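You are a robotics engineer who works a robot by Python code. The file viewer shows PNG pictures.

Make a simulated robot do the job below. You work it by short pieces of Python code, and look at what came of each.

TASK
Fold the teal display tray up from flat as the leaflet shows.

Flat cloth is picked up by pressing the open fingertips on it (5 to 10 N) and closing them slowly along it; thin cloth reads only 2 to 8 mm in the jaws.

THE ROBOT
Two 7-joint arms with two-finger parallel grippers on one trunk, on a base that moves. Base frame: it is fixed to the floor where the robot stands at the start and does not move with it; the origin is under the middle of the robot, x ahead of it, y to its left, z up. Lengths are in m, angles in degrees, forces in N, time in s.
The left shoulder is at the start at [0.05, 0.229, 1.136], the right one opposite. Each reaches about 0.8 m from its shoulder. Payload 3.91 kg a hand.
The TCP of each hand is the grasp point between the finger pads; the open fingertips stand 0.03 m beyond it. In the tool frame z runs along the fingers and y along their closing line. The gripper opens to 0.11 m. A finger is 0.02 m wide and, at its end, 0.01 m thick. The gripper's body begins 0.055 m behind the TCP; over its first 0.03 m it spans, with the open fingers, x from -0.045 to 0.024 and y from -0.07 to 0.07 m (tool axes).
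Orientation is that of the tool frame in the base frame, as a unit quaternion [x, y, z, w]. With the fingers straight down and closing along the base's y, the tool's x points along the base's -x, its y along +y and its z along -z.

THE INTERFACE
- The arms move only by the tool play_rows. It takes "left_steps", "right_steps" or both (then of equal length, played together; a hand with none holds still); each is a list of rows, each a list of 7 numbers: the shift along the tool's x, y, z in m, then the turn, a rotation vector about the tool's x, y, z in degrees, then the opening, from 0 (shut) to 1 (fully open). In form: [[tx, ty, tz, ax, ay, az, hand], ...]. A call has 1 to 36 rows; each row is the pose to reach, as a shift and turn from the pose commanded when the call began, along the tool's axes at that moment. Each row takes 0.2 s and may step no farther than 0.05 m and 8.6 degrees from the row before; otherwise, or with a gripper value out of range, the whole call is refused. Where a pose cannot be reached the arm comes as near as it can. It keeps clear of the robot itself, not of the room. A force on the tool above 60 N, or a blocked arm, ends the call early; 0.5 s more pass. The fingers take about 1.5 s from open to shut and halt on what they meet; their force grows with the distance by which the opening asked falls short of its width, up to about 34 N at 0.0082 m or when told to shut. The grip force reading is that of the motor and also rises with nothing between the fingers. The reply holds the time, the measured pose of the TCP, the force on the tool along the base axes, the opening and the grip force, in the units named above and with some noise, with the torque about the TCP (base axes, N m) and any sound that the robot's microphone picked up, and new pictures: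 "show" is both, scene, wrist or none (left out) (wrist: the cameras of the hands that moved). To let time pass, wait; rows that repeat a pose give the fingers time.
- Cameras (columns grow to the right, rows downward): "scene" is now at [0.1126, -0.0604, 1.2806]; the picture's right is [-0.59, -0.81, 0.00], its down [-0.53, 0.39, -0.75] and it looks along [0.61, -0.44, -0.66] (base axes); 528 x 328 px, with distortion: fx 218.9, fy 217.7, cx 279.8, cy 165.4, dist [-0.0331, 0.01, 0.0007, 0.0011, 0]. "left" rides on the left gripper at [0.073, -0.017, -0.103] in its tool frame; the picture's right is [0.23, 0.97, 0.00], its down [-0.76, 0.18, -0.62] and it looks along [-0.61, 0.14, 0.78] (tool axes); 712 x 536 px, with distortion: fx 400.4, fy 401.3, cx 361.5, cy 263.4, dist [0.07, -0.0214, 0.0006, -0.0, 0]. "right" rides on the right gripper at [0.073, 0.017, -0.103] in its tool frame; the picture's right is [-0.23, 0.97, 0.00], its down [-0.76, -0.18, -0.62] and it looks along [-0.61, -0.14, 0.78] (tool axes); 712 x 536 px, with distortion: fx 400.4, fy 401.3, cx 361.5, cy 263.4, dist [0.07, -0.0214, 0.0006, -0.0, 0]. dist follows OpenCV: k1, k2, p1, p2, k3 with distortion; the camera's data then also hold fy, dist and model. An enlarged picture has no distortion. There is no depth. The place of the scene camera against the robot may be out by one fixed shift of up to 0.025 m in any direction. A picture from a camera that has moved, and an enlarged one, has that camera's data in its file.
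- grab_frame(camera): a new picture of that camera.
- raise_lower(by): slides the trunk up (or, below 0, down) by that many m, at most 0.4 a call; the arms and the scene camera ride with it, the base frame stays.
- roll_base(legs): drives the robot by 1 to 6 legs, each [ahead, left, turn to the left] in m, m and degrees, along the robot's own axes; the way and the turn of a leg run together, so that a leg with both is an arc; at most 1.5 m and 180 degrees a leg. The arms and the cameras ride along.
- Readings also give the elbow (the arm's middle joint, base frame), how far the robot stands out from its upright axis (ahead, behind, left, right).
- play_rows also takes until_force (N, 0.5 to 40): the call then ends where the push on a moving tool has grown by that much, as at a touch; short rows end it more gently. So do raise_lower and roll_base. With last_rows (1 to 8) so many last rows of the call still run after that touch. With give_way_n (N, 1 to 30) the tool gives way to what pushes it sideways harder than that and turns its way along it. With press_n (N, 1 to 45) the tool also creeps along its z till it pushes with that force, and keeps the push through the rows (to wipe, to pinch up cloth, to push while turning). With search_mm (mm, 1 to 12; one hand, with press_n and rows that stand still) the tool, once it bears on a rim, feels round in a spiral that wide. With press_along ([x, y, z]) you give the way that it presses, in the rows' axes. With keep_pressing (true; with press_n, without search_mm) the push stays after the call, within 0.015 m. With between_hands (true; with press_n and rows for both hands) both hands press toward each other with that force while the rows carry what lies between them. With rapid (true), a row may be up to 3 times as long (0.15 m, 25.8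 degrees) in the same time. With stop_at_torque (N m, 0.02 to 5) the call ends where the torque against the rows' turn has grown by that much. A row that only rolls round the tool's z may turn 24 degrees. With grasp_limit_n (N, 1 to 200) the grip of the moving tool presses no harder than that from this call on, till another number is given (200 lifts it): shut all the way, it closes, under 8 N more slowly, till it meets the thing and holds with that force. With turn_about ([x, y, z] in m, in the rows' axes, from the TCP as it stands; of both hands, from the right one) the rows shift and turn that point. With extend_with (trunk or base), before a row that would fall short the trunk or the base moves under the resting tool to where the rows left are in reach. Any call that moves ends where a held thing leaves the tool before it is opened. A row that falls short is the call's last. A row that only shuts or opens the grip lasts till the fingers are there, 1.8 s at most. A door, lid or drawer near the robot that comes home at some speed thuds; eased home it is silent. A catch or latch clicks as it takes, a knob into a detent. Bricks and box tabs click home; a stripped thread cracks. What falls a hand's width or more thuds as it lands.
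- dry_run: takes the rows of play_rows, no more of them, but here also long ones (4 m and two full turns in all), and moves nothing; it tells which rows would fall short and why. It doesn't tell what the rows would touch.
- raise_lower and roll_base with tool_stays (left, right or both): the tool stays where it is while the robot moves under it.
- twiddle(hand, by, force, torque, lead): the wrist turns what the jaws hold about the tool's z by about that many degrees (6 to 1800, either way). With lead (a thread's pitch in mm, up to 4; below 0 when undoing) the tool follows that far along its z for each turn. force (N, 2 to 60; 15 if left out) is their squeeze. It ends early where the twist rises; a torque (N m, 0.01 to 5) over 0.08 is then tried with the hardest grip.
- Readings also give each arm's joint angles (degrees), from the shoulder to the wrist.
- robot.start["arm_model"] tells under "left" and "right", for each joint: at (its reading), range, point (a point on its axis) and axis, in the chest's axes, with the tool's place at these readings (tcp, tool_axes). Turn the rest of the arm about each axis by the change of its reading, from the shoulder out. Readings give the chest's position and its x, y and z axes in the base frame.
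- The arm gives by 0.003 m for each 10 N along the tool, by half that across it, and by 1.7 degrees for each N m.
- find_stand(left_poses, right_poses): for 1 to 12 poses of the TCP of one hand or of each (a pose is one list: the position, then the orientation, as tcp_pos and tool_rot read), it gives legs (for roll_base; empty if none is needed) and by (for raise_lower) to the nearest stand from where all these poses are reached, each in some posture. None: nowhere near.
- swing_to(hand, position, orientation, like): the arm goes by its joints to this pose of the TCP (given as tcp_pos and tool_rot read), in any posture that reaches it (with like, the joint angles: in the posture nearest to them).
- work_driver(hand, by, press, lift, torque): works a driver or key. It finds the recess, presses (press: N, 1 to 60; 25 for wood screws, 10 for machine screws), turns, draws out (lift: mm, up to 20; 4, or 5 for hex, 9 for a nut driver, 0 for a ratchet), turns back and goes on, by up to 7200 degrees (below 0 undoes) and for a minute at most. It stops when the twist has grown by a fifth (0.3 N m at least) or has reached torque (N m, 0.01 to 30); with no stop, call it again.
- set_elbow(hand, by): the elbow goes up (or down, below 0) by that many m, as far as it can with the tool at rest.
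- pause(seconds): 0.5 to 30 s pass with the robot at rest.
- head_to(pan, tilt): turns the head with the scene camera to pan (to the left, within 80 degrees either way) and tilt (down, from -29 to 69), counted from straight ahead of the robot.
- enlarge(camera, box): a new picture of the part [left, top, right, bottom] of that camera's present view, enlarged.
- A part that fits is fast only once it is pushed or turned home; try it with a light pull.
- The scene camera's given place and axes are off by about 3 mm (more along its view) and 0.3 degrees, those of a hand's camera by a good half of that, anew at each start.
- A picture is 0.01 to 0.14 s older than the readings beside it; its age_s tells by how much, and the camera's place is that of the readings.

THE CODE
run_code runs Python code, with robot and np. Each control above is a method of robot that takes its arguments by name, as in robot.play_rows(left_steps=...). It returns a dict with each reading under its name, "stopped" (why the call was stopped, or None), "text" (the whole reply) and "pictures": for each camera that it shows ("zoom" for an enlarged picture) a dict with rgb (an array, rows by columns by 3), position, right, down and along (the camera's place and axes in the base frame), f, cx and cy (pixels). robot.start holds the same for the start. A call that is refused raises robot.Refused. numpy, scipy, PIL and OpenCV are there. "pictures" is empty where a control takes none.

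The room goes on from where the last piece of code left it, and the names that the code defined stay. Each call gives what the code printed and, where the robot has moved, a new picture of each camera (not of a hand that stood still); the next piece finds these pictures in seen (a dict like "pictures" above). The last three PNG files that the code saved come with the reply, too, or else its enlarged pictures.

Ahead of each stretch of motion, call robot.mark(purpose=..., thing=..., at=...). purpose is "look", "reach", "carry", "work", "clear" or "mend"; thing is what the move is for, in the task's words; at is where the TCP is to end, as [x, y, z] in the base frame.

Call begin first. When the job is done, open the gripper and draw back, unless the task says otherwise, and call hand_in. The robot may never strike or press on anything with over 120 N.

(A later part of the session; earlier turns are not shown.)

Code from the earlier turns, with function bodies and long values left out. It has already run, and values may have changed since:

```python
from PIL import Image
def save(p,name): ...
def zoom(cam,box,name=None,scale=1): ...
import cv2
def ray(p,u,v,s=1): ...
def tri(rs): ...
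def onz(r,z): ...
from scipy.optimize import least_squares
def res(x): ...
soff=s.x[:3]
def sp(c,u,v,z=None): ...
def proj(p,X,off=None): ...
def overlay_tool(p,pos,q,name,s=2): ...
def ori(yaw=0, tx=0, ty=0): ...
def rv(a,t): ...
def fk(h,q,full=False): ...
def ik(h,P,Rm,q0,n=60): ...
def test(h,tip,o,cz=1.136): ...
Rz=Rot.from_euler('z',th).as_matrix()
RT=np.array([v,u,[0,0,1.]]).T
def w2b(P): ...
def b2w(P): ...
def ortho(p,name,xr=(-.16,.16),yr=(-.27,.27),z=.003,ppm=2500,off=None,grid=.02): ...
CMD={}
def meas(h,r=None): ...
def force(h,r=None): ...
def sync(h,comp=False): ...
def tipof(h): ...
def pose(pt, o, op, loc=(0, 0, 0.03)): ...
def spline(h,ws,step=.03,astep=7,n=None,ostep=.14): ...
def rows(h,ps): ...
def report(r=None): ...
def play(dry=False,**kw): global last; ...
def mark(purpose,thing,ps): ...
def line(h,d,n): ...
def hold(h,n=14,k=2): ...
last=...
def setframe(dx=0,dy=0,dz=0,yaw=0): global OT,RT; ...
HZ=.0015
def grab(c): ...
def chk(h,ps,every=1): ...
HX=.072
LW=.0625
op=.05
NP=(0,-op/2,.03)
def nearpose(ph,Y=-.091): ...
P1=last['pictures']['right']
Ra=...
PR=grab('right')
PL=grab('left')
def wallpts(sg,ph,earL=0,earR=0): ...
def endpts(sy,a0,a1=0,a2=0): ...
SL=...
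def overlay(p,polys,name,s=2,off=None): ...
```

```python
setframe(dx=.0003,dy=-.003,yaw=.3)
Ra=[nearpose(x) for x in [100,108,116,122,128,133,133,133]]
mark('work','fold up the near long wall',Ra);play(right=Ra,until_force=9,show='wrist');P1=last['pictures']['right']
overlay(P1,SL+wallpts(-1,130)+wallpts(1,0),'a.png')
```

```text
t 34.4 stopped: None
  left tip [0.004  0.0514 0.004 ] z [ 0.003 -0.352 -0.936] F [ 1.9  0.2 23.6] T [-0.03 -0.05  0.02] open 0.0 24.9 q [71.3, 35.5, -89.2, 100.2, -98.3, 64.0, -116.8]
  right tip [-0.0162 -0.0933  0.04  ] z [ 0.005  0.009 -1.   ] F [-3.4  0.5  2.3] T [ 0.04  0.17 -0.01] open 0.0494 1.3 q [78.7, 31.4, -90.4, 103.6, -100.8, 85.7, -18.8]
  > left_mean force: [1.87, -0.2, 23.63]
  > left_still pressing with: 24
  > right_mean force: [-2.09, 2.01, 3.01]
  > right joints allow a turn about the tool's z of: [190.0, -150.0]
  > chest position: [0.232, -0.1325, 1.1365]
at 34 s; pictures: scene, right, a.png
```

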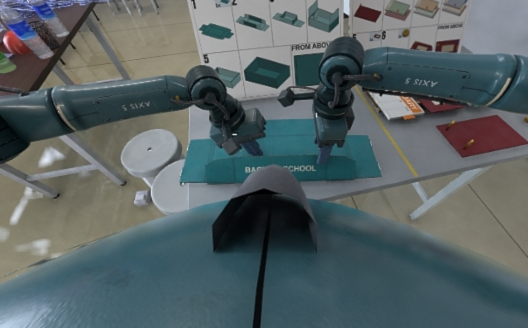

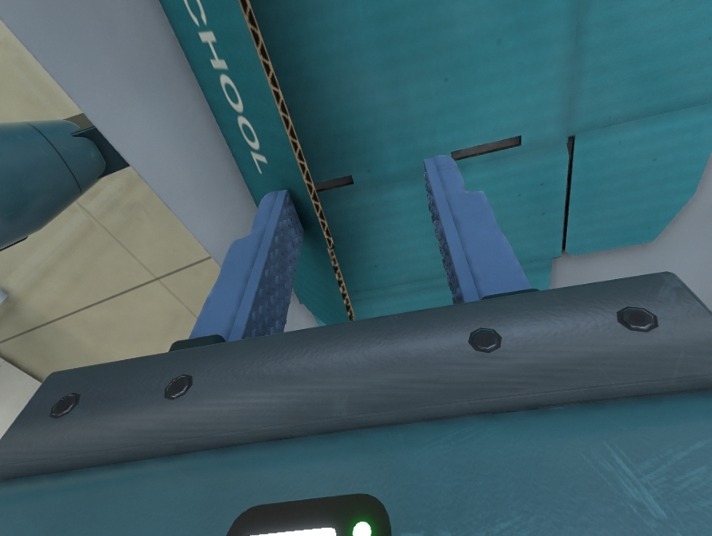

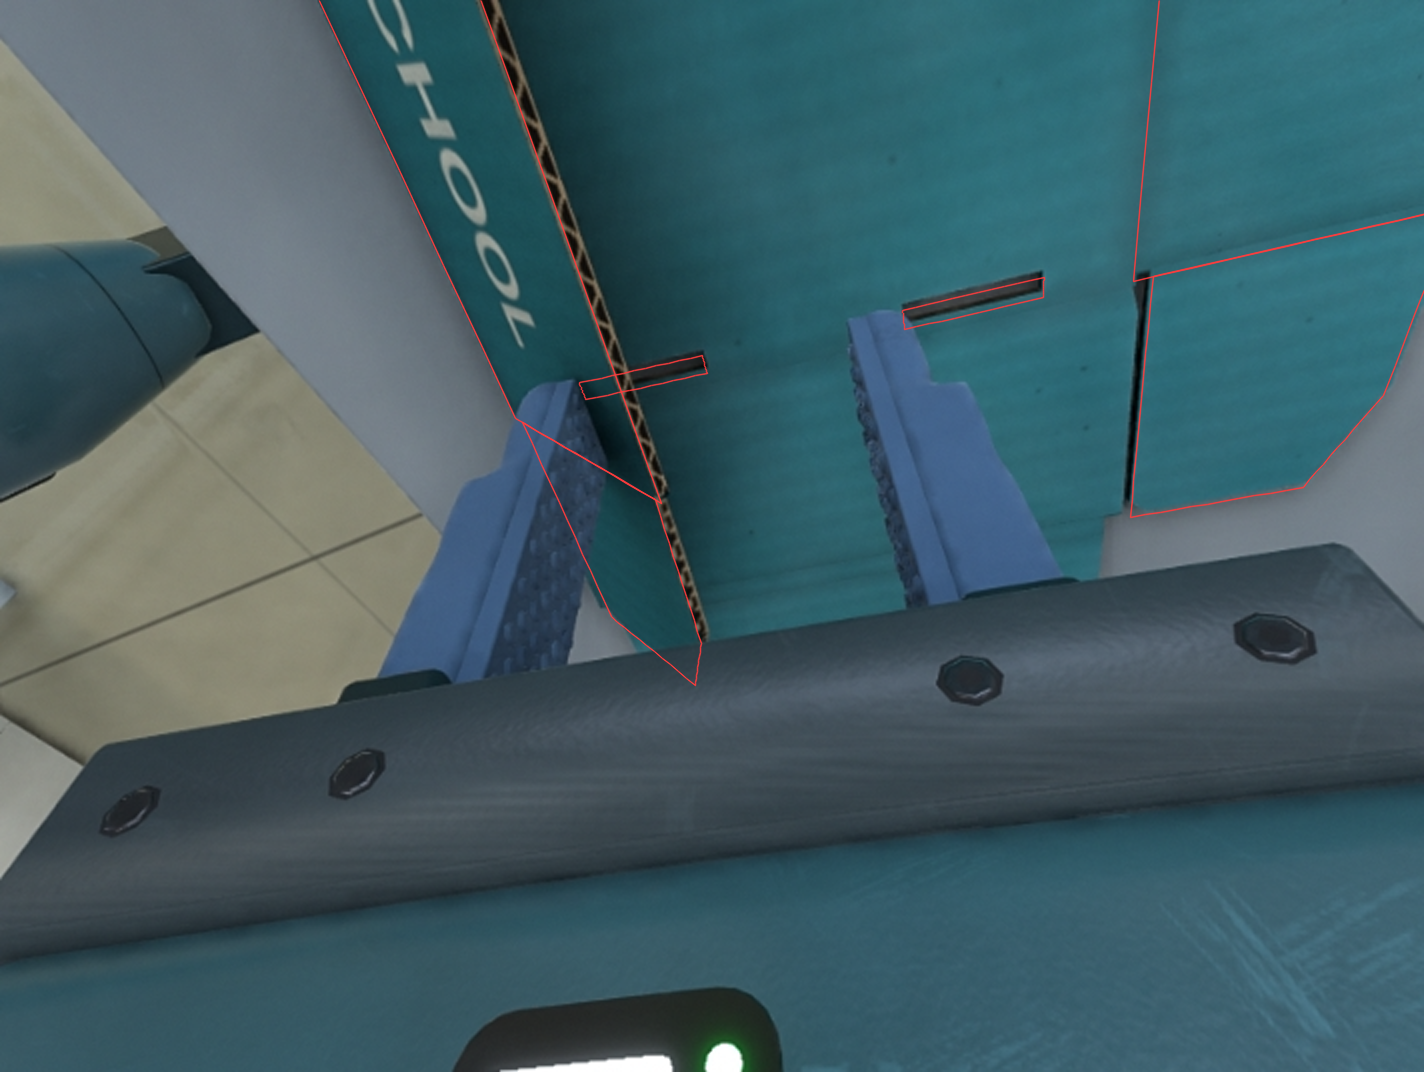

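```python
FP=(0,op/2,.03)
Rc_=spline('right',[nearpose(112),pose([-.074,-.091,.058],(-90,0,0),op,NP),pose([-.078,-.091,.078],(-90,0,0),op,NP)],step=.02)
mark('clear','near long wall',Rc_);play(right=Rc_);sync('right')
Rp=spline('right',[pose([.03,-.09,.078],(-90,0,0),op),pose([.108,-.06,.042],(-90,0,1),op),pose([.143,-.003,.009],(-90,0,1),op,FP)])
chk('right',Rp,3);play(right=Rp,dry=True)
mark('reach','far long wall of the teal display tray',Rp);play(right=Rp,show='both')
overlay(last['pictures']['right'],SL+wallpts(-1,90)+wallpts(1,0),'a.png')
overlay(zoom('scene',[170,90,390,220]),SL+wallpts(-1,90)+wallpts(1,0),'b.png',off=Rz@soff)
```

```text
t 36.0 stopped: None
  left tip [0.004  0.0514 0.0039] z [ 0.003 -0.352 -0.936] F [ 1.3  1.5 24.4] T [-0.04 -0.01 -0.02] open 0.0 24.8 q [71.3, 35.5, -89.2, 100.2, -98.3, 64.0, -116.8]
  right tip [-0.0536 -0.0925  0.0795] z [ 0.004  0.007 -1.   ] F [-0.5  0.9 -0.1] T [-0.02 -0.   -0.02] open 0.0489 0.0 q [81.7, 34.2, -87.9, 113.7, -97.4, 90.0, -12.4]
  > left_still pressing with: 24
  > right joints allow a turn about the tool's z of: [180.0, -160.0]
  > chest position: [0.2323, -0.1327, 1.1365]
[-0.036 -0.092  0.079] [ 91.  33. -98. 110. -92.  82. -14.] 0.0
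[ 0.021 -0.091  0.078] [  92.   28. -100.   96.  -89.   81.  -24.] 0.0
[ 0.091 -0.074  0.057] [ 88.  17. -99.  73. -88.  81. -36.] 0.0
[ 0.115 -0.037  0.027] [ 84.   7. -97.  57. -90.  80. -41.] 0.0
every row is in reach
t 38.8 stopped: None
  left tip [0.004  0.0514 0.0039] z [ 0.003 -0.352 -0.936] F [ 1.3  1.2 24.5] T [ 0.02 -0.03  0.01] open 0.0 24.5 q [71.3, 35.5, -89.2, 100.2, -98.3, 64.0, -116.8]
  right tip [ 0.1193 -0.0021  0.0093] z [-0.016 -0.004 -1.   ] F [-0.   0.2  0.8] T [-0.01  0.   -0.01] open 0.0489 0.0 q [77.8, -0.5, -89.6, 47.6, -98.7, 83.2, -42.7]
  > left_still pressing with: 24
  > right joints allow a turn about the tool's z of: [220.0, -130.0]
  > chest position: [0.2322, -0.1327, 1.1365]
at 39 s; pictures: scene, right, a.png, b.png
```

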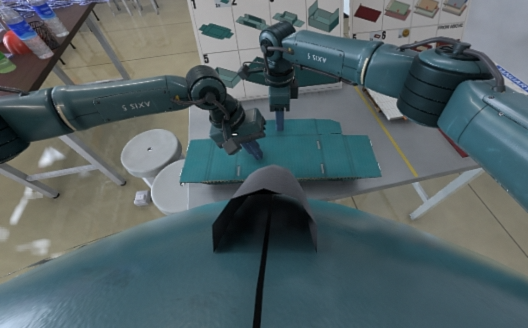

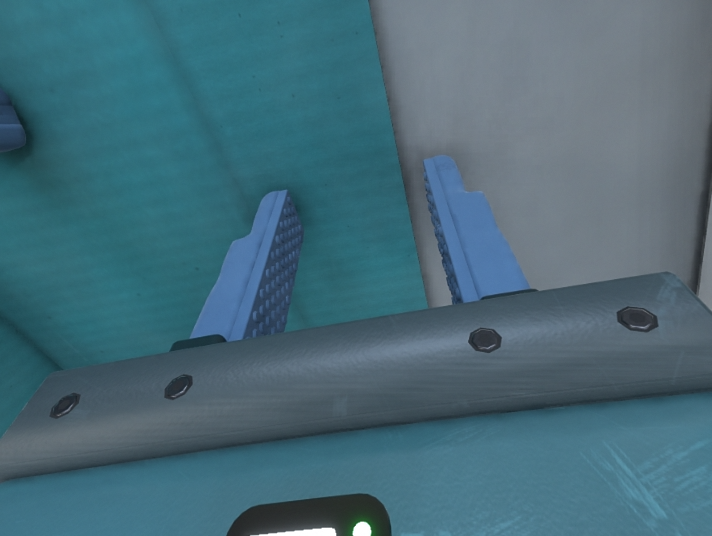

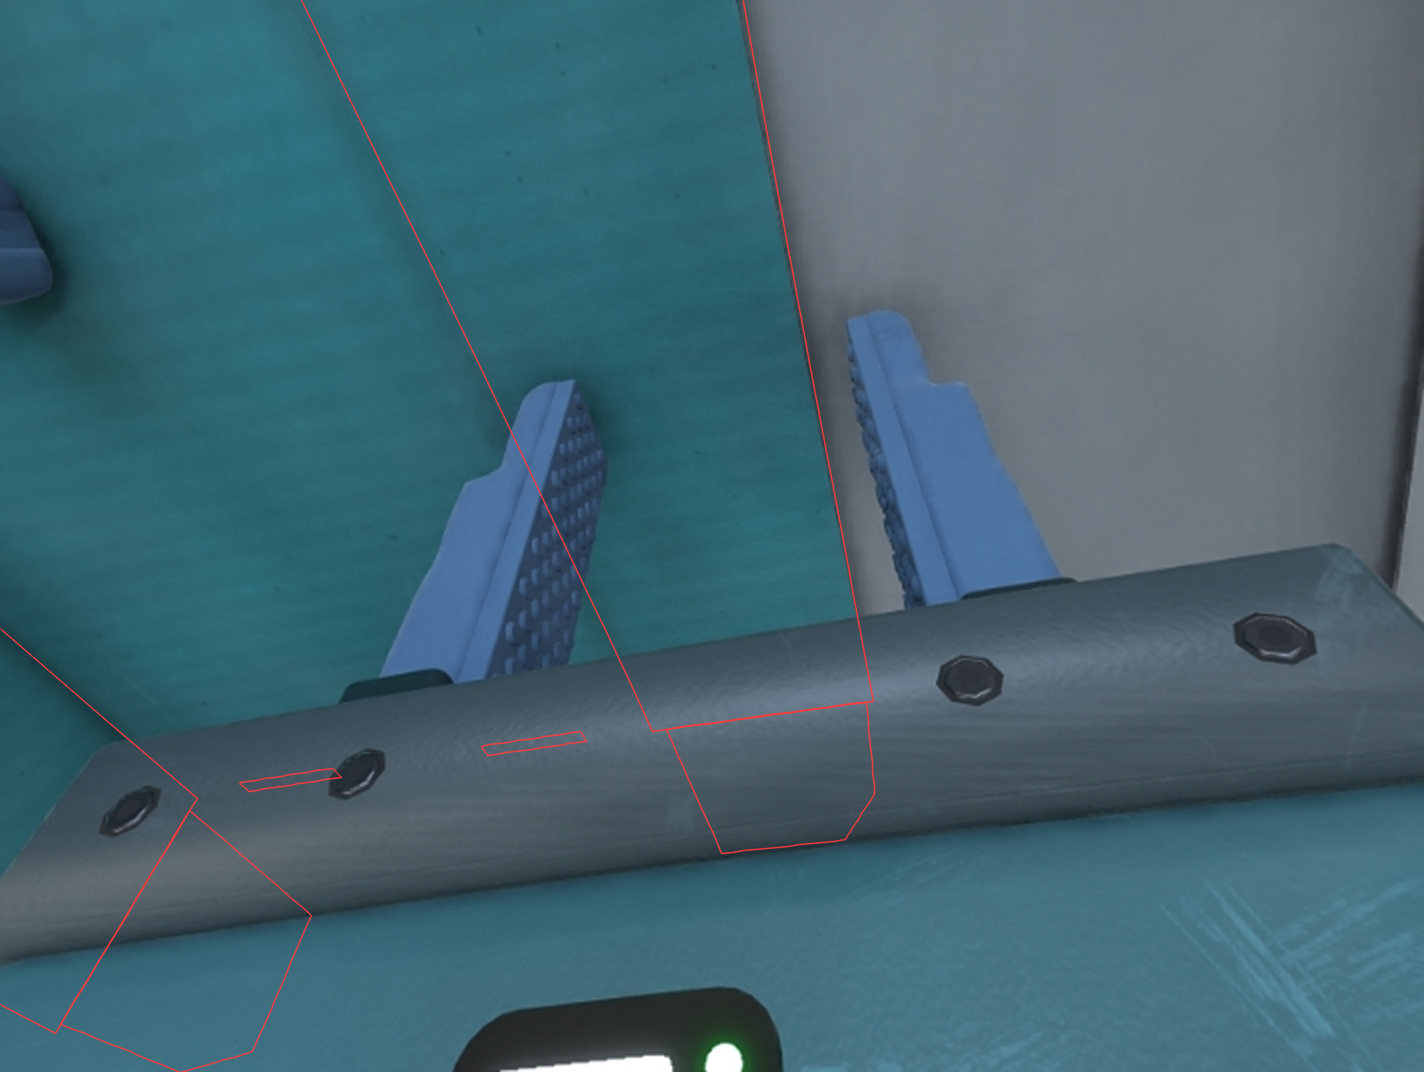

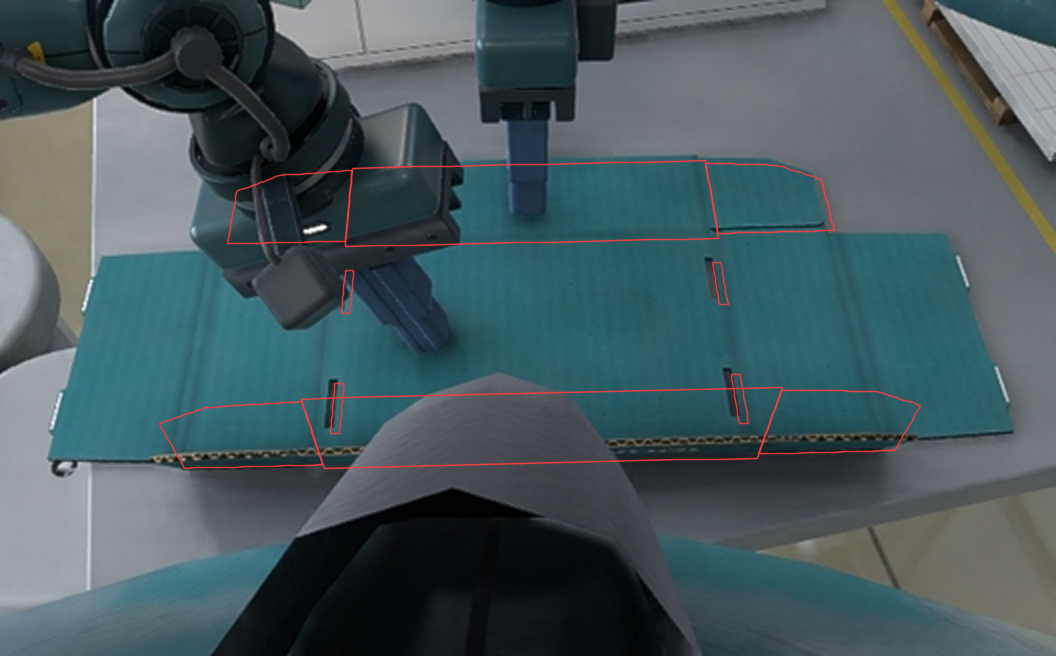

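```python
zs=zoom('scene',[170,90,390,220])
obs={(333,380):(-.023,.1023,.003),(328,427):(-.053,.1023,.003),(709,259):(.053,-.1023,.003),(735,415):(-.053,-.1023,.003),(948,235):(.066,-.2405,.003),(1012,430):(-.066,-.2405,.003),(102,256):(.066,.2405,.003),(49,457):(-.066,.2405,.003),(696,155):(.1345,-.1063,.003)}
s=least_squares(lambda o:((proj(zs,w2b(list(obs.values())),o)+.5)*2-.5-np.array(list(obs.keys()))).ravel(),soff);print(s.x,s.fun.round(1));so2=s.x
def wallang(p,uv,sg,s=2,off=None):
    o,d=ray(p,*uv,s);o=b2w(o+(0 if off is None else off));d=d@RT
    o2=o[[0,2]]-[sg*HX,HZ];d2=d[[0,2]];A=d2@d2;B=o2@d2;Cc=o2@o2-LW**2;t=(-B-np.sqrt(B*B-A*Cc))/A;q=o2+t*d2
    return np.degrees(np.arctan2(q[1],sg*q[0]))
print(wallang(zs,(700,440),-1,off=so2))
op=.06;FP=(0,op/2,.03);sync('right')
Rp=spline('right',[pose([.141,-.003,.004],(-90,0,3.7),op,FP)],n=3)+[pose([.141,-.003,z],(-90,0,3.7),op,FP) for z in np.arange(.003,-.0041,-.001)]
play(right=Rp,until_force=2.5)
```

```text
[-0.0021  0.0022 -0.0077] [ 1.3 -2.1  1.8  0.1 -0.8 -1.  -0.5  2.2 -2.3  0.4  0.4  2.5 -0.5 -2.3 -1.4 -0.7  1.9  0.8]
64.92812408958322
t 40.8 stopped: stopped in row 8 (right hand): the force on the tool changed by as much as was asked; the commanded pose now lies on the row's line, as far along as the tool got
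  left tip [0.004  0.0514 0.0039] z [ 0.003 -0.352 -0.936] F [ 1.3  0.4 24.4] T [-0.02 -0.01  0.05] open 0.0 24.4 q [71.3, 35.5, -89.2, 100.2, -98.3, 64.0, -116.8]
  right tip [ 0.111  -0.0036  0.003 ] z [-0.068 -0.002 -0.998] F [-1.2 -0.1  0.2] T [0.04 0.03 0.  ] open 0.0602 0.1 q [77.1, -0.7, -89.3, 46.2, -97.2, 84.6, -44.5]
  > left_still pressing with: 24
  > right joints allow a turn about the tool's z of: [220.0, -120.0]
  > chest position: [0.2322, -0.1327, 1.1365]
  > stopped in row 8 (right hand): the force on the tool changed by as much as was asked; the commanded pose now lies on the row's line, as far along as the tool got
at 41 s; pictures: scene, right, 059_zoom.png
```

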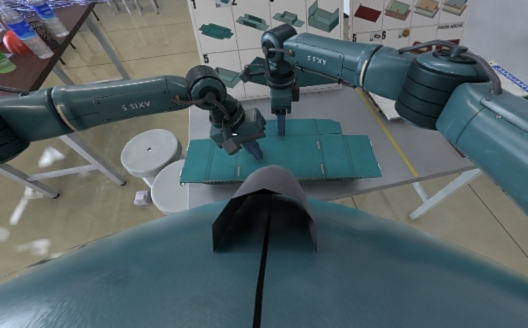

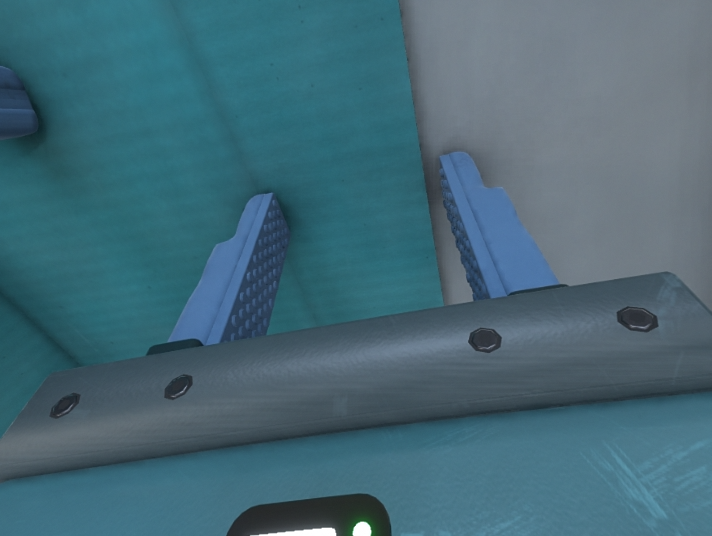

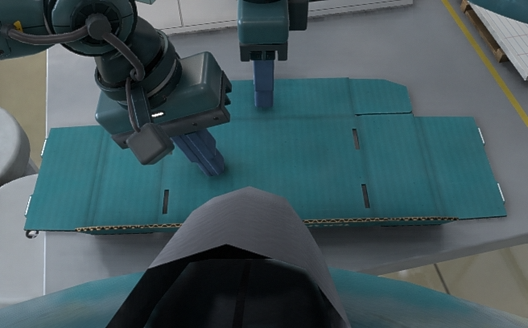

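```python
def loc(h,l,cmd=False):
    p,R=CMD[h] if cmd else meas(h);return p+R@np.array(l)
print(loc('right',FP),loc('right',FP,1))
Rp=[pose([x,-.003,.0002],(-90,0,3.7),op,FP) for x in [.139,.137,.1355,.1345,.1335,.1325,.1315,.1305,.1305,.1305]]
mark('work','fold up the far long wall',Rp);play(right=Rp,until_force=13,show='wrist');print(loc('right',FP),loc('right',FP,1))
zoom('right',[380,120,500,260],'a.png');
```

```text
[ 0.141  -0.0036  0.0009] [ 0.1411 -0.0036  0.0009]
t 42.9 stopped: None
  left tip [0.0036 0.0514 0.0048] z [-0.003 -0.352 -0.936] F [-0.9  0.3 24.7] T [-0.06  0.03 -0.11] open 0.0 24.7 q [71.3, 35.5, -89.2, 100.3, -98.0, 64.1, -117.1]
  right tip [ 0.1038 -0.0049  0.0038] z [-0.051  0.004 -0.999] F [ 8.1  0.9 -0.7] T [-0.01 -0.22  0.  ] open 0.0616 4.0 q [77.0, 1.9, -89.5, 52.1, -97.9, 84.0, -41.0]
  > left_mean force: [-0.95, 1.01, 24.65]
  > left_still pressing with: 24
  > right_mean force: [7.2, -3.52, -0.56]
  > right joints allow a turn about the tool's z of: [210.0, -130.0]
  > chest position: [0.2326, -0.1329, 1.1365]
[ 0.1338 -0.0049  0.0023] [ 0.1305 -0.003   0.0002]
at 43 s; pictures: scene, right, a.png
```

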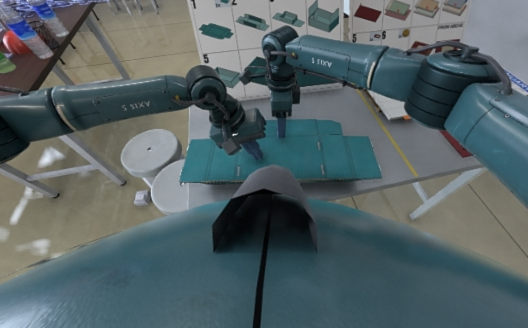

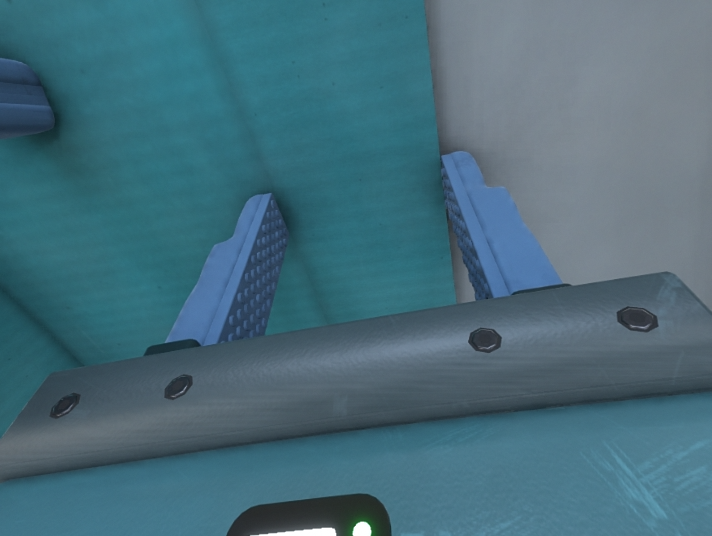

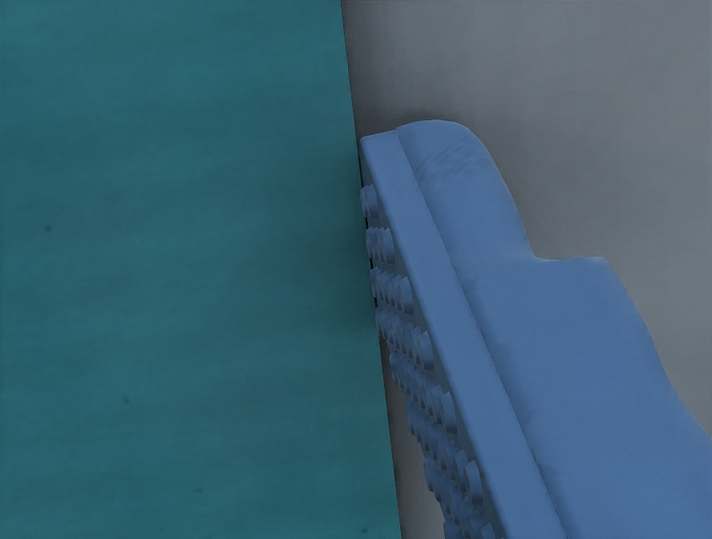

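```python
def farfric(ph,Y=-.004):
    r_=np.interp(ph,[0,10,30,65],[.0582,.0572,.0572,.0585]);a=np.radians(ph-1)
    return pose([HX+r_*np.cos(a),Y,HZ+r_*np.sin(a)],(-90,0,np.interp(ph,[0,65],[3.7,12])),op,FP)
Ra=[farfric(x) for x in [3,8,14,21,28,35,42,49,56,62]]
play(right=Ra,dry=True);mark('work','fold up the far long wall',Ra);play(right=Ra);print(loc('right',FP),loc('right',FP,1))
```

```text
every row is in reach
t 46.0 stopped: None
  left tip [0.003  0.0514 0.0048] z [-0.003 -0.352 -0.936] F [-1.4  0.6 24.4] T [-0.06  0.02  0.02] open 0.0 24.8 q [71.3, 35.5, -89.2, 100.3, -98.0, 64.1, -116.9]
  right tip [ 0.0705 -0.0049  0.0579] z [-0.198  0.008 -0.98 ] F [ 0.5 -0.4 -0.6] T [-0.01 -0.01 -0.05] open 0.0603 0.1 q [80.7, 3.4, -86.0, 55.9, -90.5, 94.6, -39.3]
  > left_still pressing with: 24
  > right joints allow a turn about the tool's z of: [210.0, -130.0]
  > chest position: [0.2321, -0.1326, 1.1365]
[ 0.1    -0.0048  0.052 ] [ 0.1003 -0.004   0.0526]
at 46 s; pictures: scene, right
```

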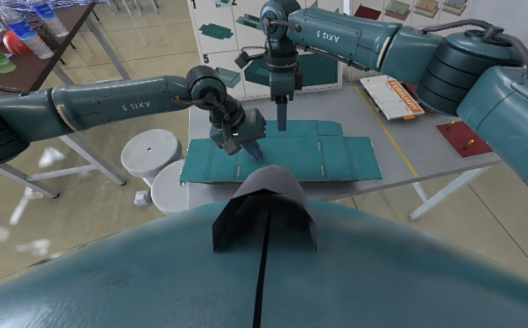

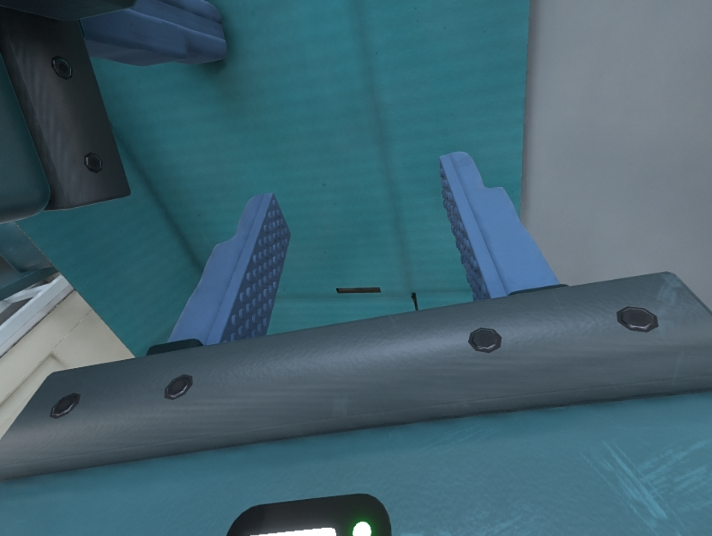

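```python
overlay(seen['right'],SL+wallpts(-1,65)+wallpts(1,0),'a.png')
overlay(grab('left'),SL+wallpts(-1,65)+wallpts(1,0),'b.png')
zs=zoom('scene',[260,100,400,190]);overlay(zs,SL+wallpts(-1,65)+wallpts(1,0),'c.png',off=so2)
```

```text
at 46 s; pictures: a.png, b.png, c.png
```

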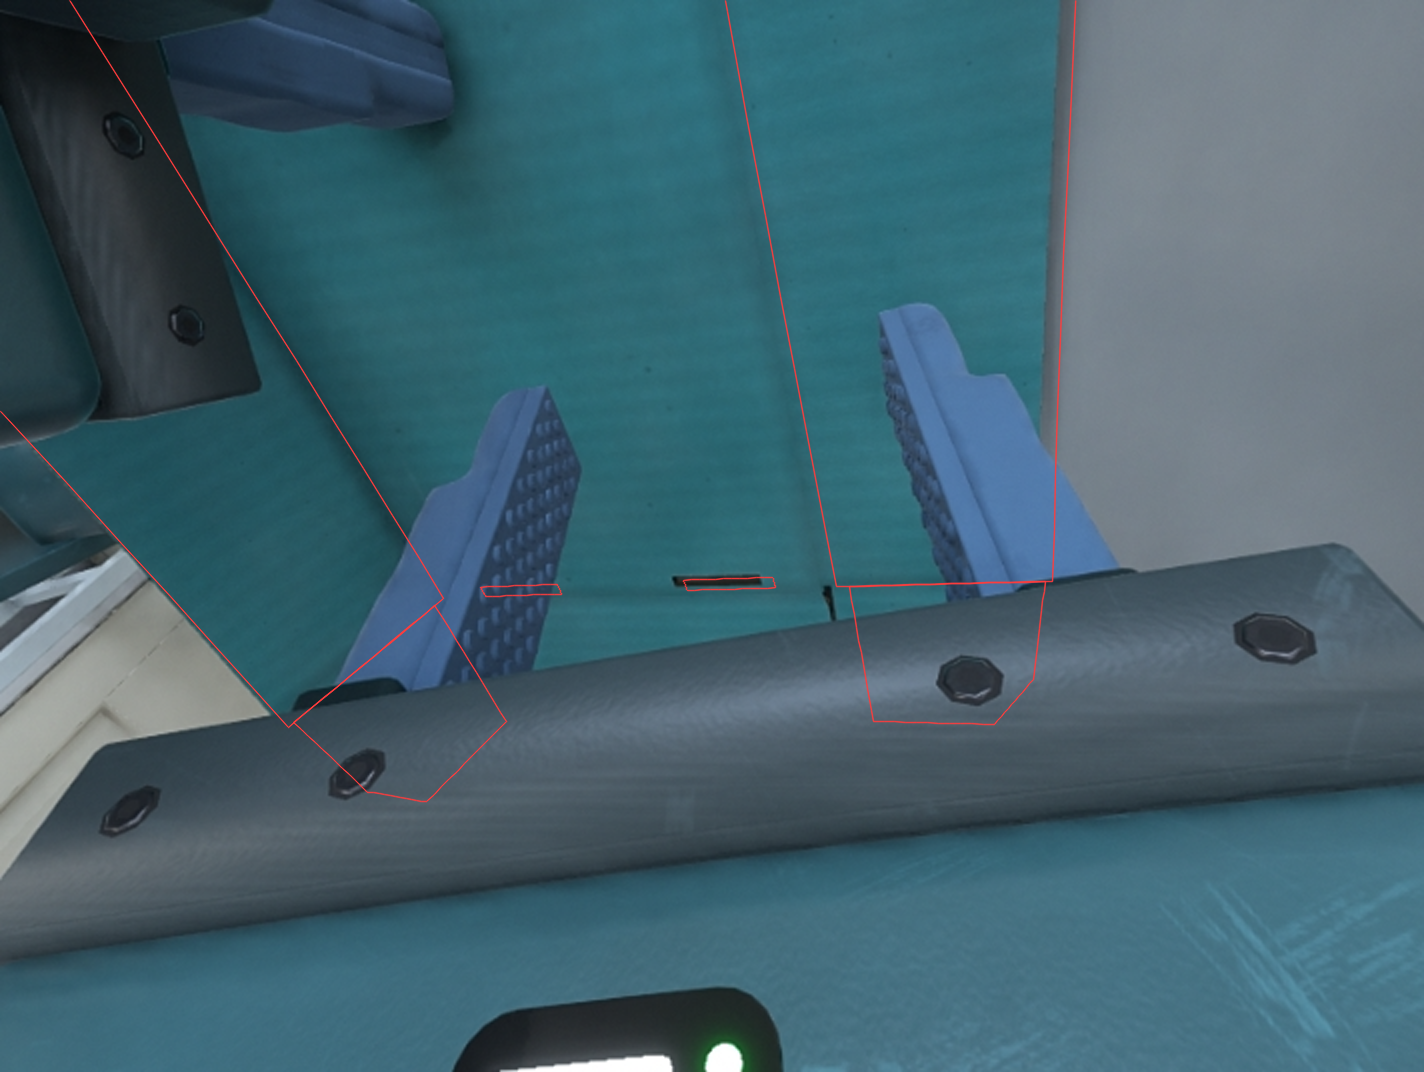

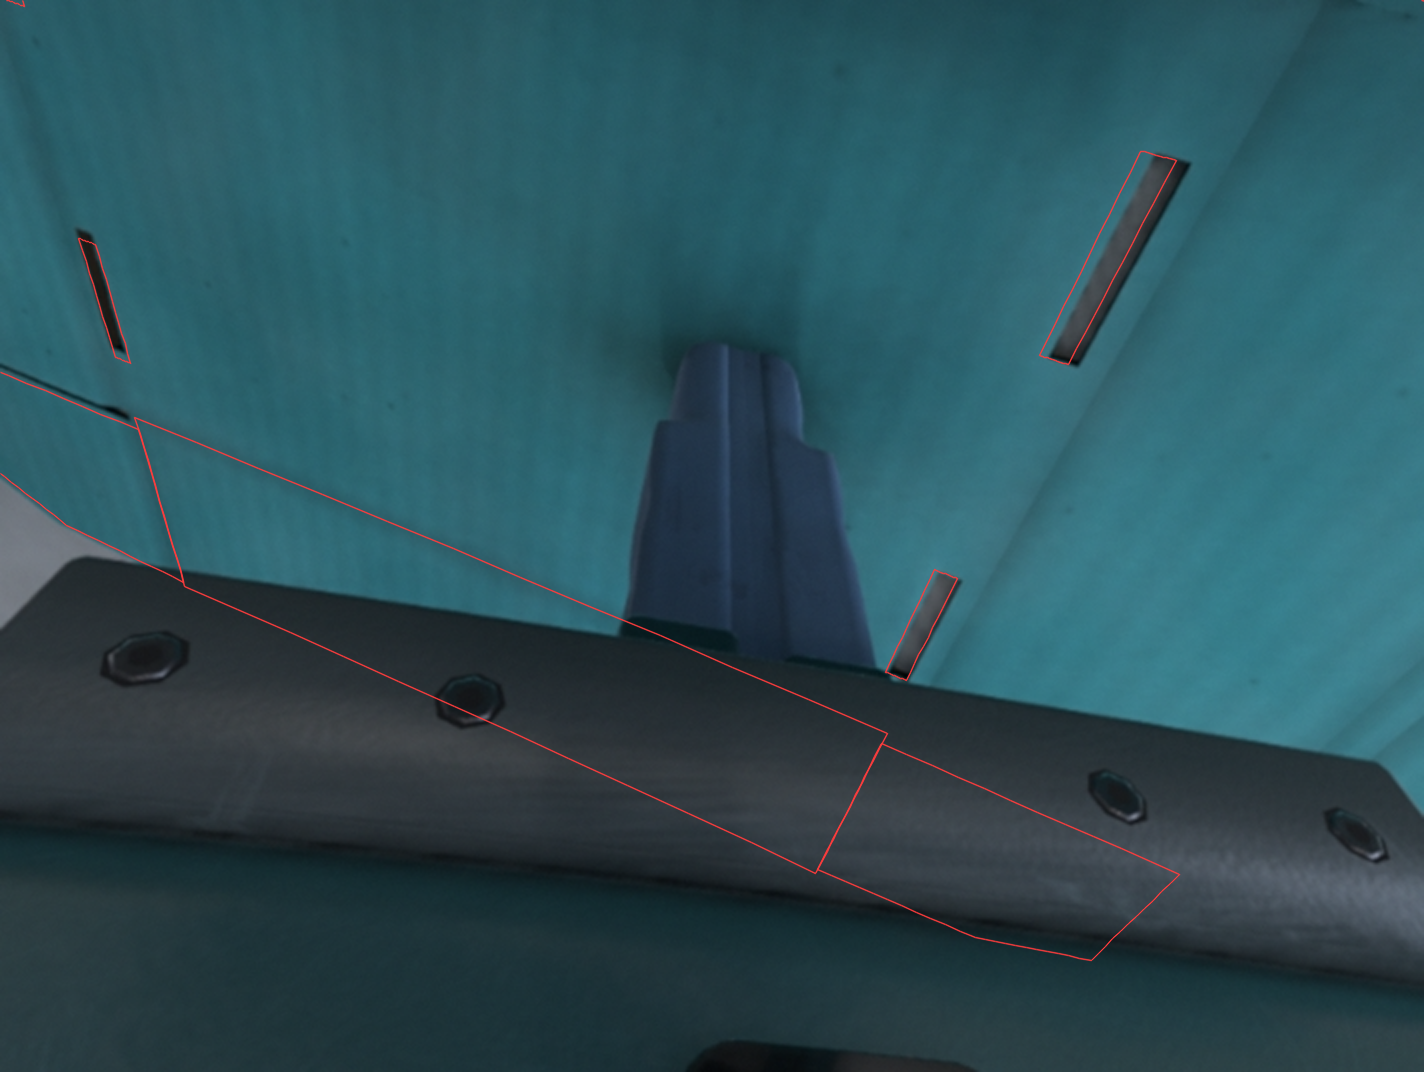

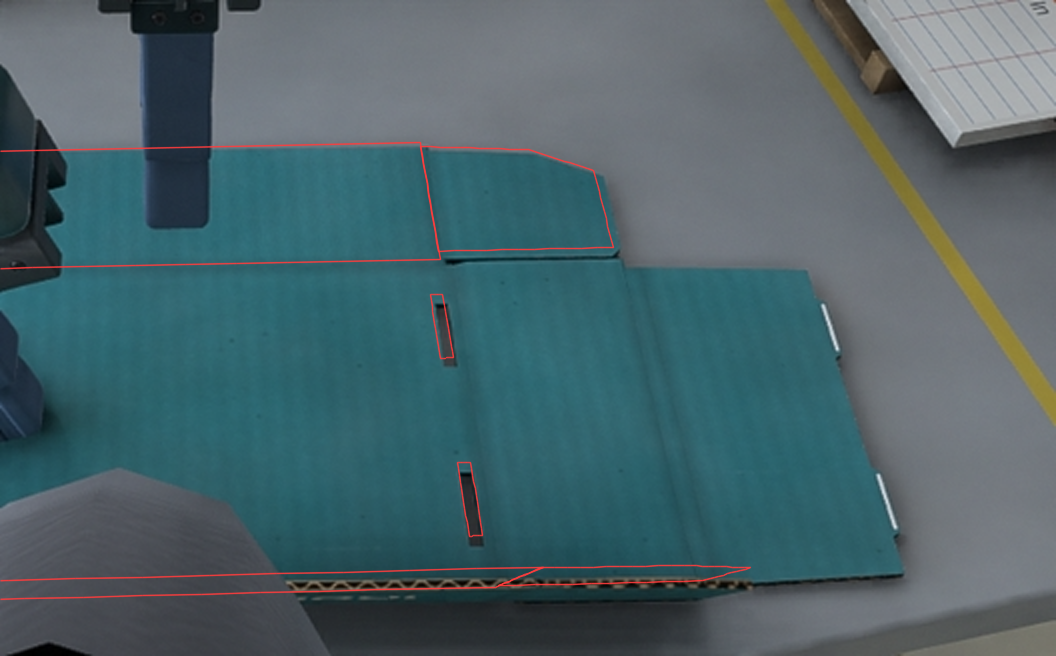

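```python
za=zoom('scene',[305,112,360,146],'a.png',2)
zb=zoom('right',[320,230,480,330],'b.png',2)
zc=zoom('left',[0,90,150,290],'c.png',2)
```

```text
at 46 s; pictures: a.png, b.png, c.png
```

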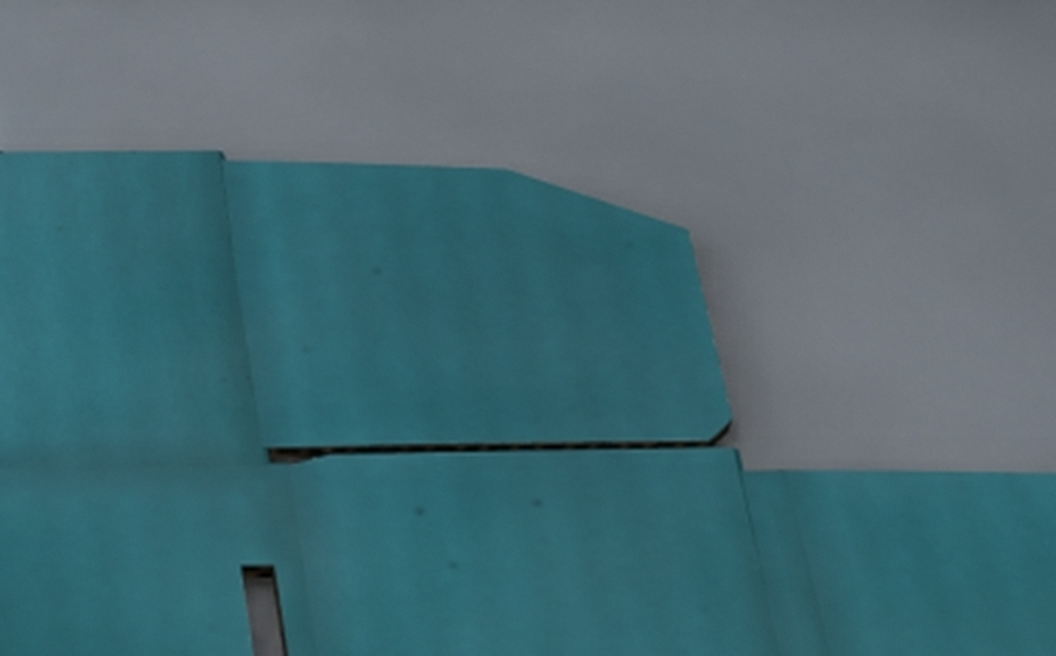

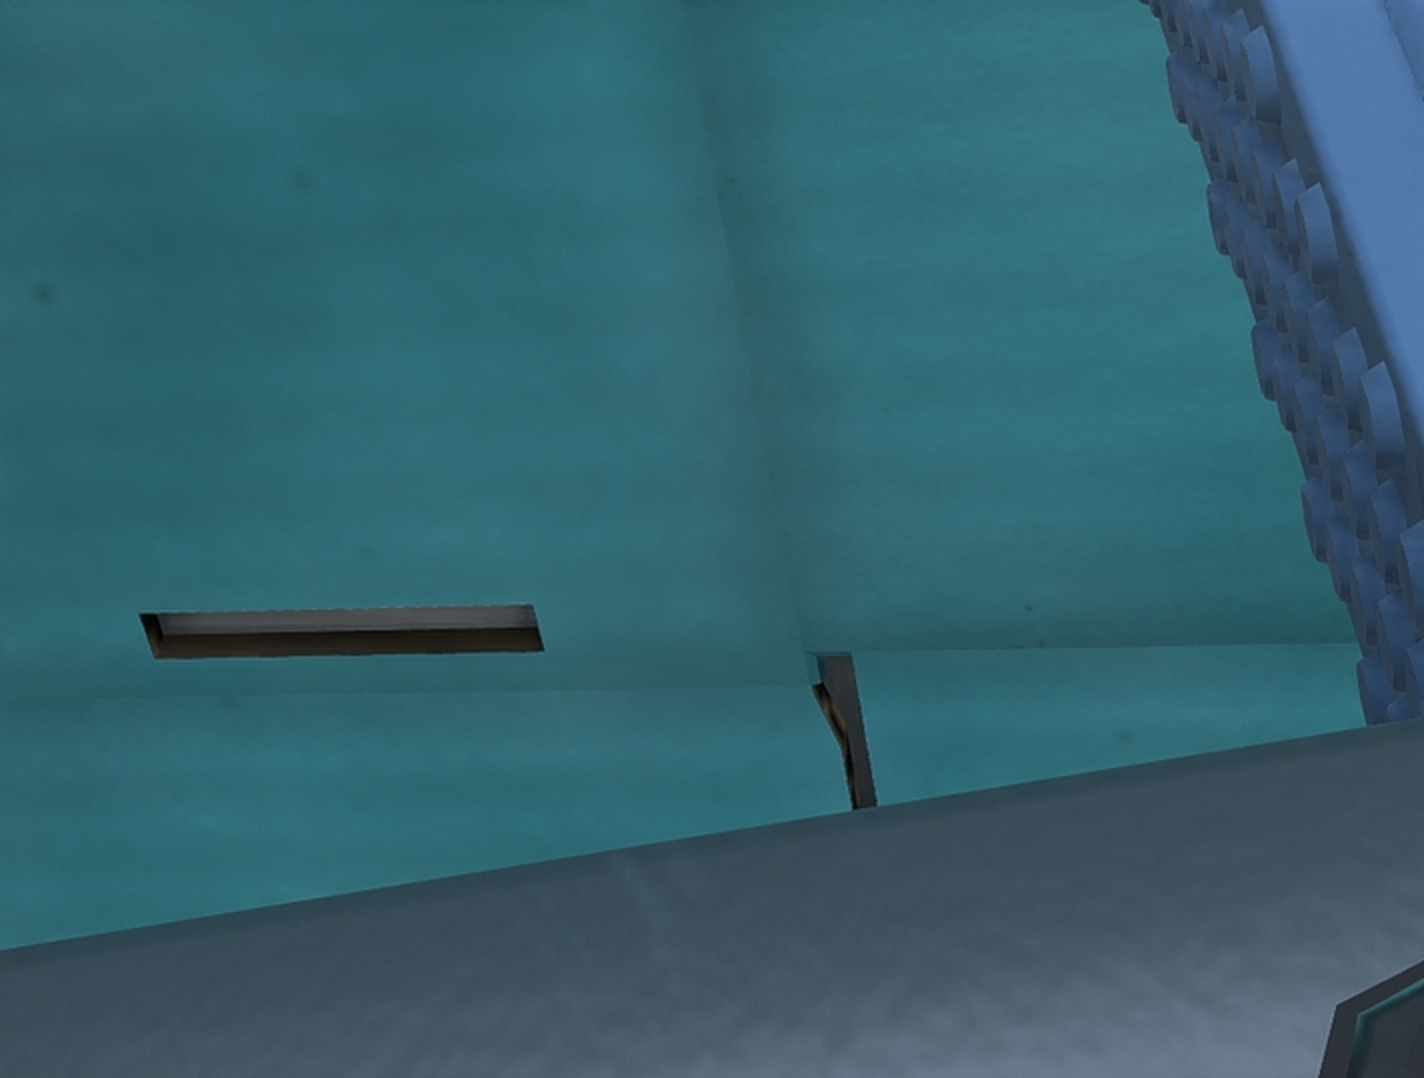

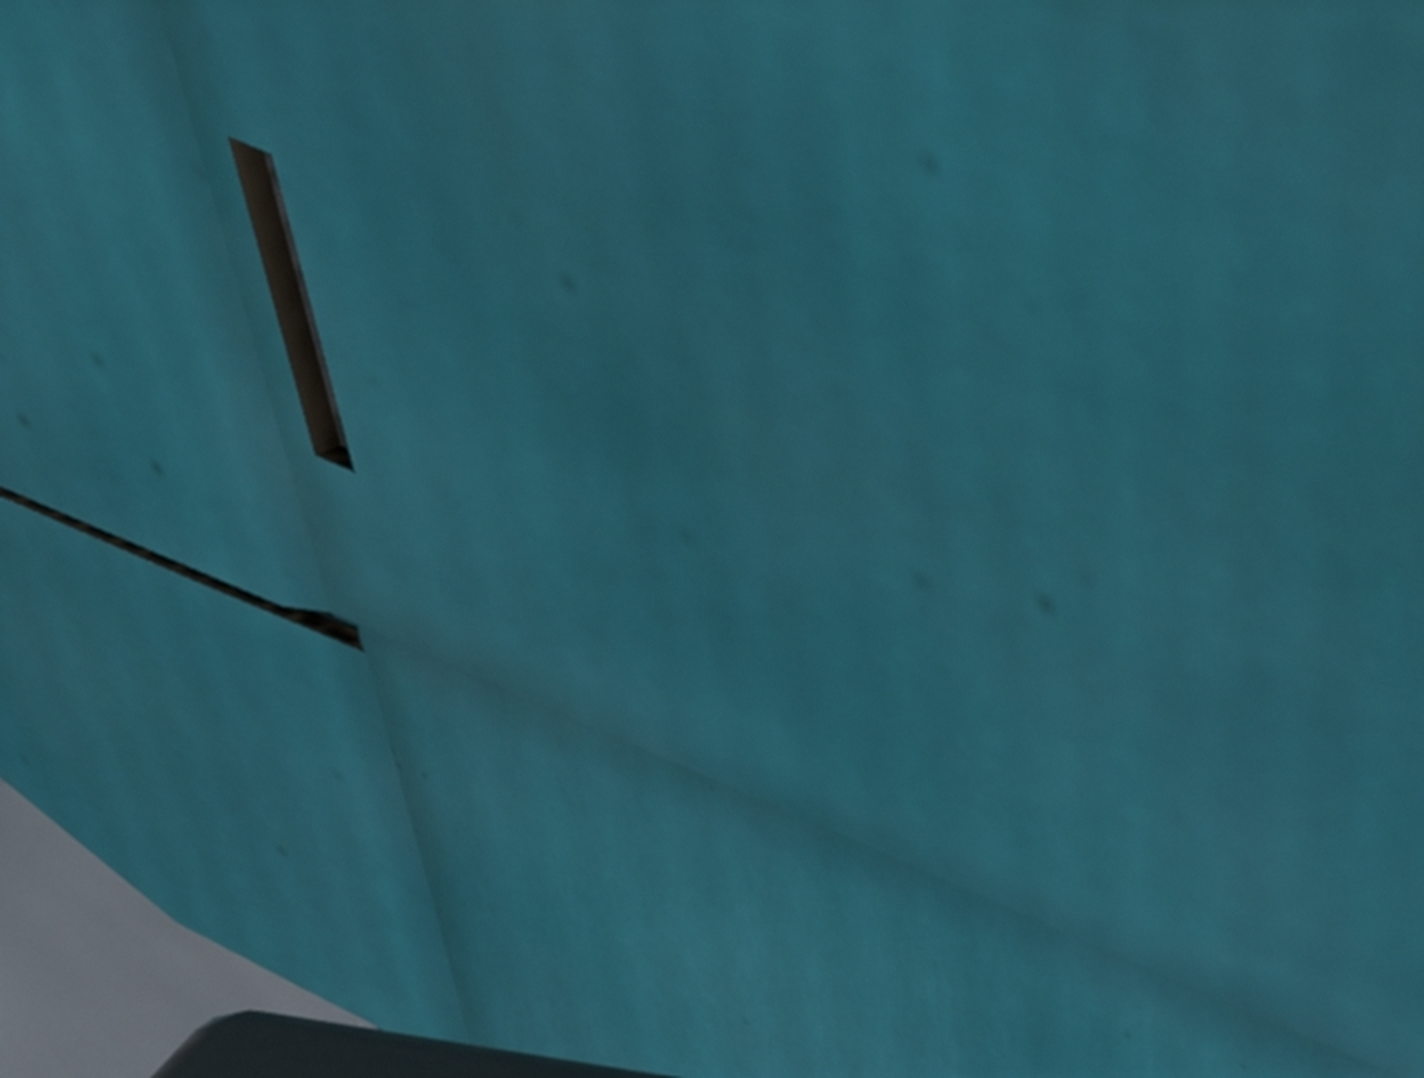

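```python
def wp(p,uv,z=.003,s=2,off=None):
    o,d=ray(p,*uv,s);o=b2w(o+(0 if off is None else off));d=d@RT;return onz((o,d),z)
for n,uv in dict(corner=(221,152),notch=(268,463),slot_in=(241,566),slot_out=(274,566),ch=(508,170),tip=(688,231),outer=(738,449)).items(): print('scene',n,wp(za,uv,off=so2),wp(za,uv,.007,off=so2))
for n,uv in dict(s1=(138,613),s2=(533,604),s3=(544,651),notch=(806,653)).items(): print('right',n,wp(zb,uv))
for n,uv in dict(s1=(228,137),s2=(354,472),ch=(172,917)).items(): print('left',n,wp(zc,uv),wp(zc,uv,.007))
PL=grab('left')
for uv in [(1050,357),(1078,366),(1191,163),(888,675),(909,681)]: print('left L',wp(PL,uv))
for uv in [(1058,5),(1041,420)]: print('edge',wp(seen['right'],uv),wp(seen['right'],uv,.007))
```

```text
scene corner [ 0.1299 -0.1087  0.003 ] [ 0.1258 -0.1076  0.007 ]
scene notch [ 0.0673 -0.1077  0.003 ] [ 0.0637 -0.1067  0.007 ]
scene slot_in [ 0.0482 -0.1015  0.003 ] [ 0.0449 -0.1005  0.007 ]
scene slot_out [ 0.0481 -0.1061  0.003 ] [ 0.0447 -0.1051  0.007 ]
scene ch [ 0.1249 -0.1515  0.003 ] [ 0.1208 -0.15    0.007 ]
scene tip [ 0.1114 -0.1762  0.003 ] [ 0.1074 -0.1746  0.007 ]
scene outer [ 0.068  -0.1753  0.003 ] [ 0.0645 -0.1737  0.007 ]
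right s1 [ 0.0193 -0.0986  0.003 ]
right s2 [ 0.0491 -0.099   0.003 ]
right s3 [ 0.049  -0.1036  0.003 ]
right notch [ 0.0677 -0.1045  0.003 ]
left s1 [ 0.0207 -0.1046  0.003 ] [ 0.0179 -0.0989  0.007 ]
left s2 [ 0.0509 -0.1005  0.003 ] [ 0.0472 -0.0949  0.007 ]
left ch [ 0.1277 -0.1506  0.003 ] [ 0.1217 -0.1435  0.007 ]
left L [-0.0232  0.1017  0.003 ]
left L [-0.0232  0.106   0.003 ]
left L [-0.0531  0.1065  0.003 ]
left L [0.0537 0.1009 0.003 ]
left L [0.0529 0.1053 0.003 ]
edge [0.1315 0.0367 0.003 ] [0.1311 0.0374 0.007 ]
edge [ 0.1307 -0.0502  0.003 ] [ 0.1303 -0.0476  0.007 ]
at 46 s; pictures: none, as the robot has not moved
```

```python
setframe(dx=-.0025,dy=.001,yaw=-.6);sync('right')
op=.04;FC=(.01,op/2,.03);YC=.036
Rp=spline('right',[pose([.132,.02,.025],(-88,0,7),op,FC),pose([.1405,YC,.005],(-86,0,5),op,FC)],step=.02)+[pose([.1395,YC,.0022],(-86,0,5),op,FC),pose([.1385,YC,.0008],(-86,0,5),op,FC)]
def farpose(ph,r_=None):
    r_=r_ or np.interp(ph,[0,10,30,65,90],[.0585,.0585,.0595,.061,.0615]);a=np.radians(ph-.8)
    return pose([HX+r_*np.cos(a),YC,HZ+r_*np.sin(a)],(np.interp(ph,[0,6,11],[-86,-86,-90]),np.interp(ph,[0,1,11,35,70],[0,0,20,36,45]),np.interp(ph,[0,11,30,60,90],[5,7,12,12,0])),op,FC)
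Ra=[farpose(x) for x in [0,2,4,6,8,11,15,20,25,30,40,50,60]]
chk('right',Rp+Ra,2);play(right=Rp+Ra,dry=True);report()
```

```text
[ 0.084 -0.003  0.052] [ 85.   2. -96.  52. -82.  89. -42.] 0.0
[0.106 0.005 0.035] [ 83.  -3. -97.  43. -84.  87. -47.] 0.0
[0.119 0.018 0.015] [ 80.  -8. -95.  35. -88.  85. -52.] 0.0
[0.12  0.025 0.004] [ 79. -10. -94.  32. -91.  83. -53.] 0.0
[0.111 0.025 0.002] [ 79.  -7. -95.  38. -90.  83. -50.] 0.0
[0.111 0.025 0.006] [ 79.  -3. -93.  43. -87.  80. -50.] 0.0
[0.11  0.025 0.008] [ 77.   3. -90.  48. -84.  76. -50.] 0.0
[0.109 0.027 0.015] [ 76.   7. -87.  51. -79.  73. -50.] 0.0
[0.105 0.027 0.025] [ 74.  10. -84.  52. -74.  72. -53.] 0.0
[0.098 0.028 0.038] [ 72.  14. -81.  57. -70.  69. -54.] 0.0
[0.082 0.029 0.051] [ 70.  20. -79.  66. -68.  66. -52.] 0.0
every row is in reach
t 46.0 stopped: None
  left tip [0.005  0.0504 0.0048] z [ 0.001 -0.352 -0.936] F [-1.4  0.6 24.4] T [-0.06  0.02  0.02] open 0.0 24.8 q [71.3, 35.5, -89.2, 100.3, -98.0, 64.1, -116.9]
  right tip [ 0.0731 -0.0051  0.0579] z [-0.198  0.006 -0.98 ] F [ 0.5 -0.4 -0.6] T [-0.01 -0.01 -0.05] open 0.0603 0.1 q [80.7, 3.4, -86.0, 55.9, -90.5, 94.6, -39.3]
  > left_still pressing with: 24
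  > right joints allow a turn about the tool's z of: [210.0, -130.0]
  > chest position: [0.2321, -0.1326, 1.1365]
at 46 s; pictures: scene
```

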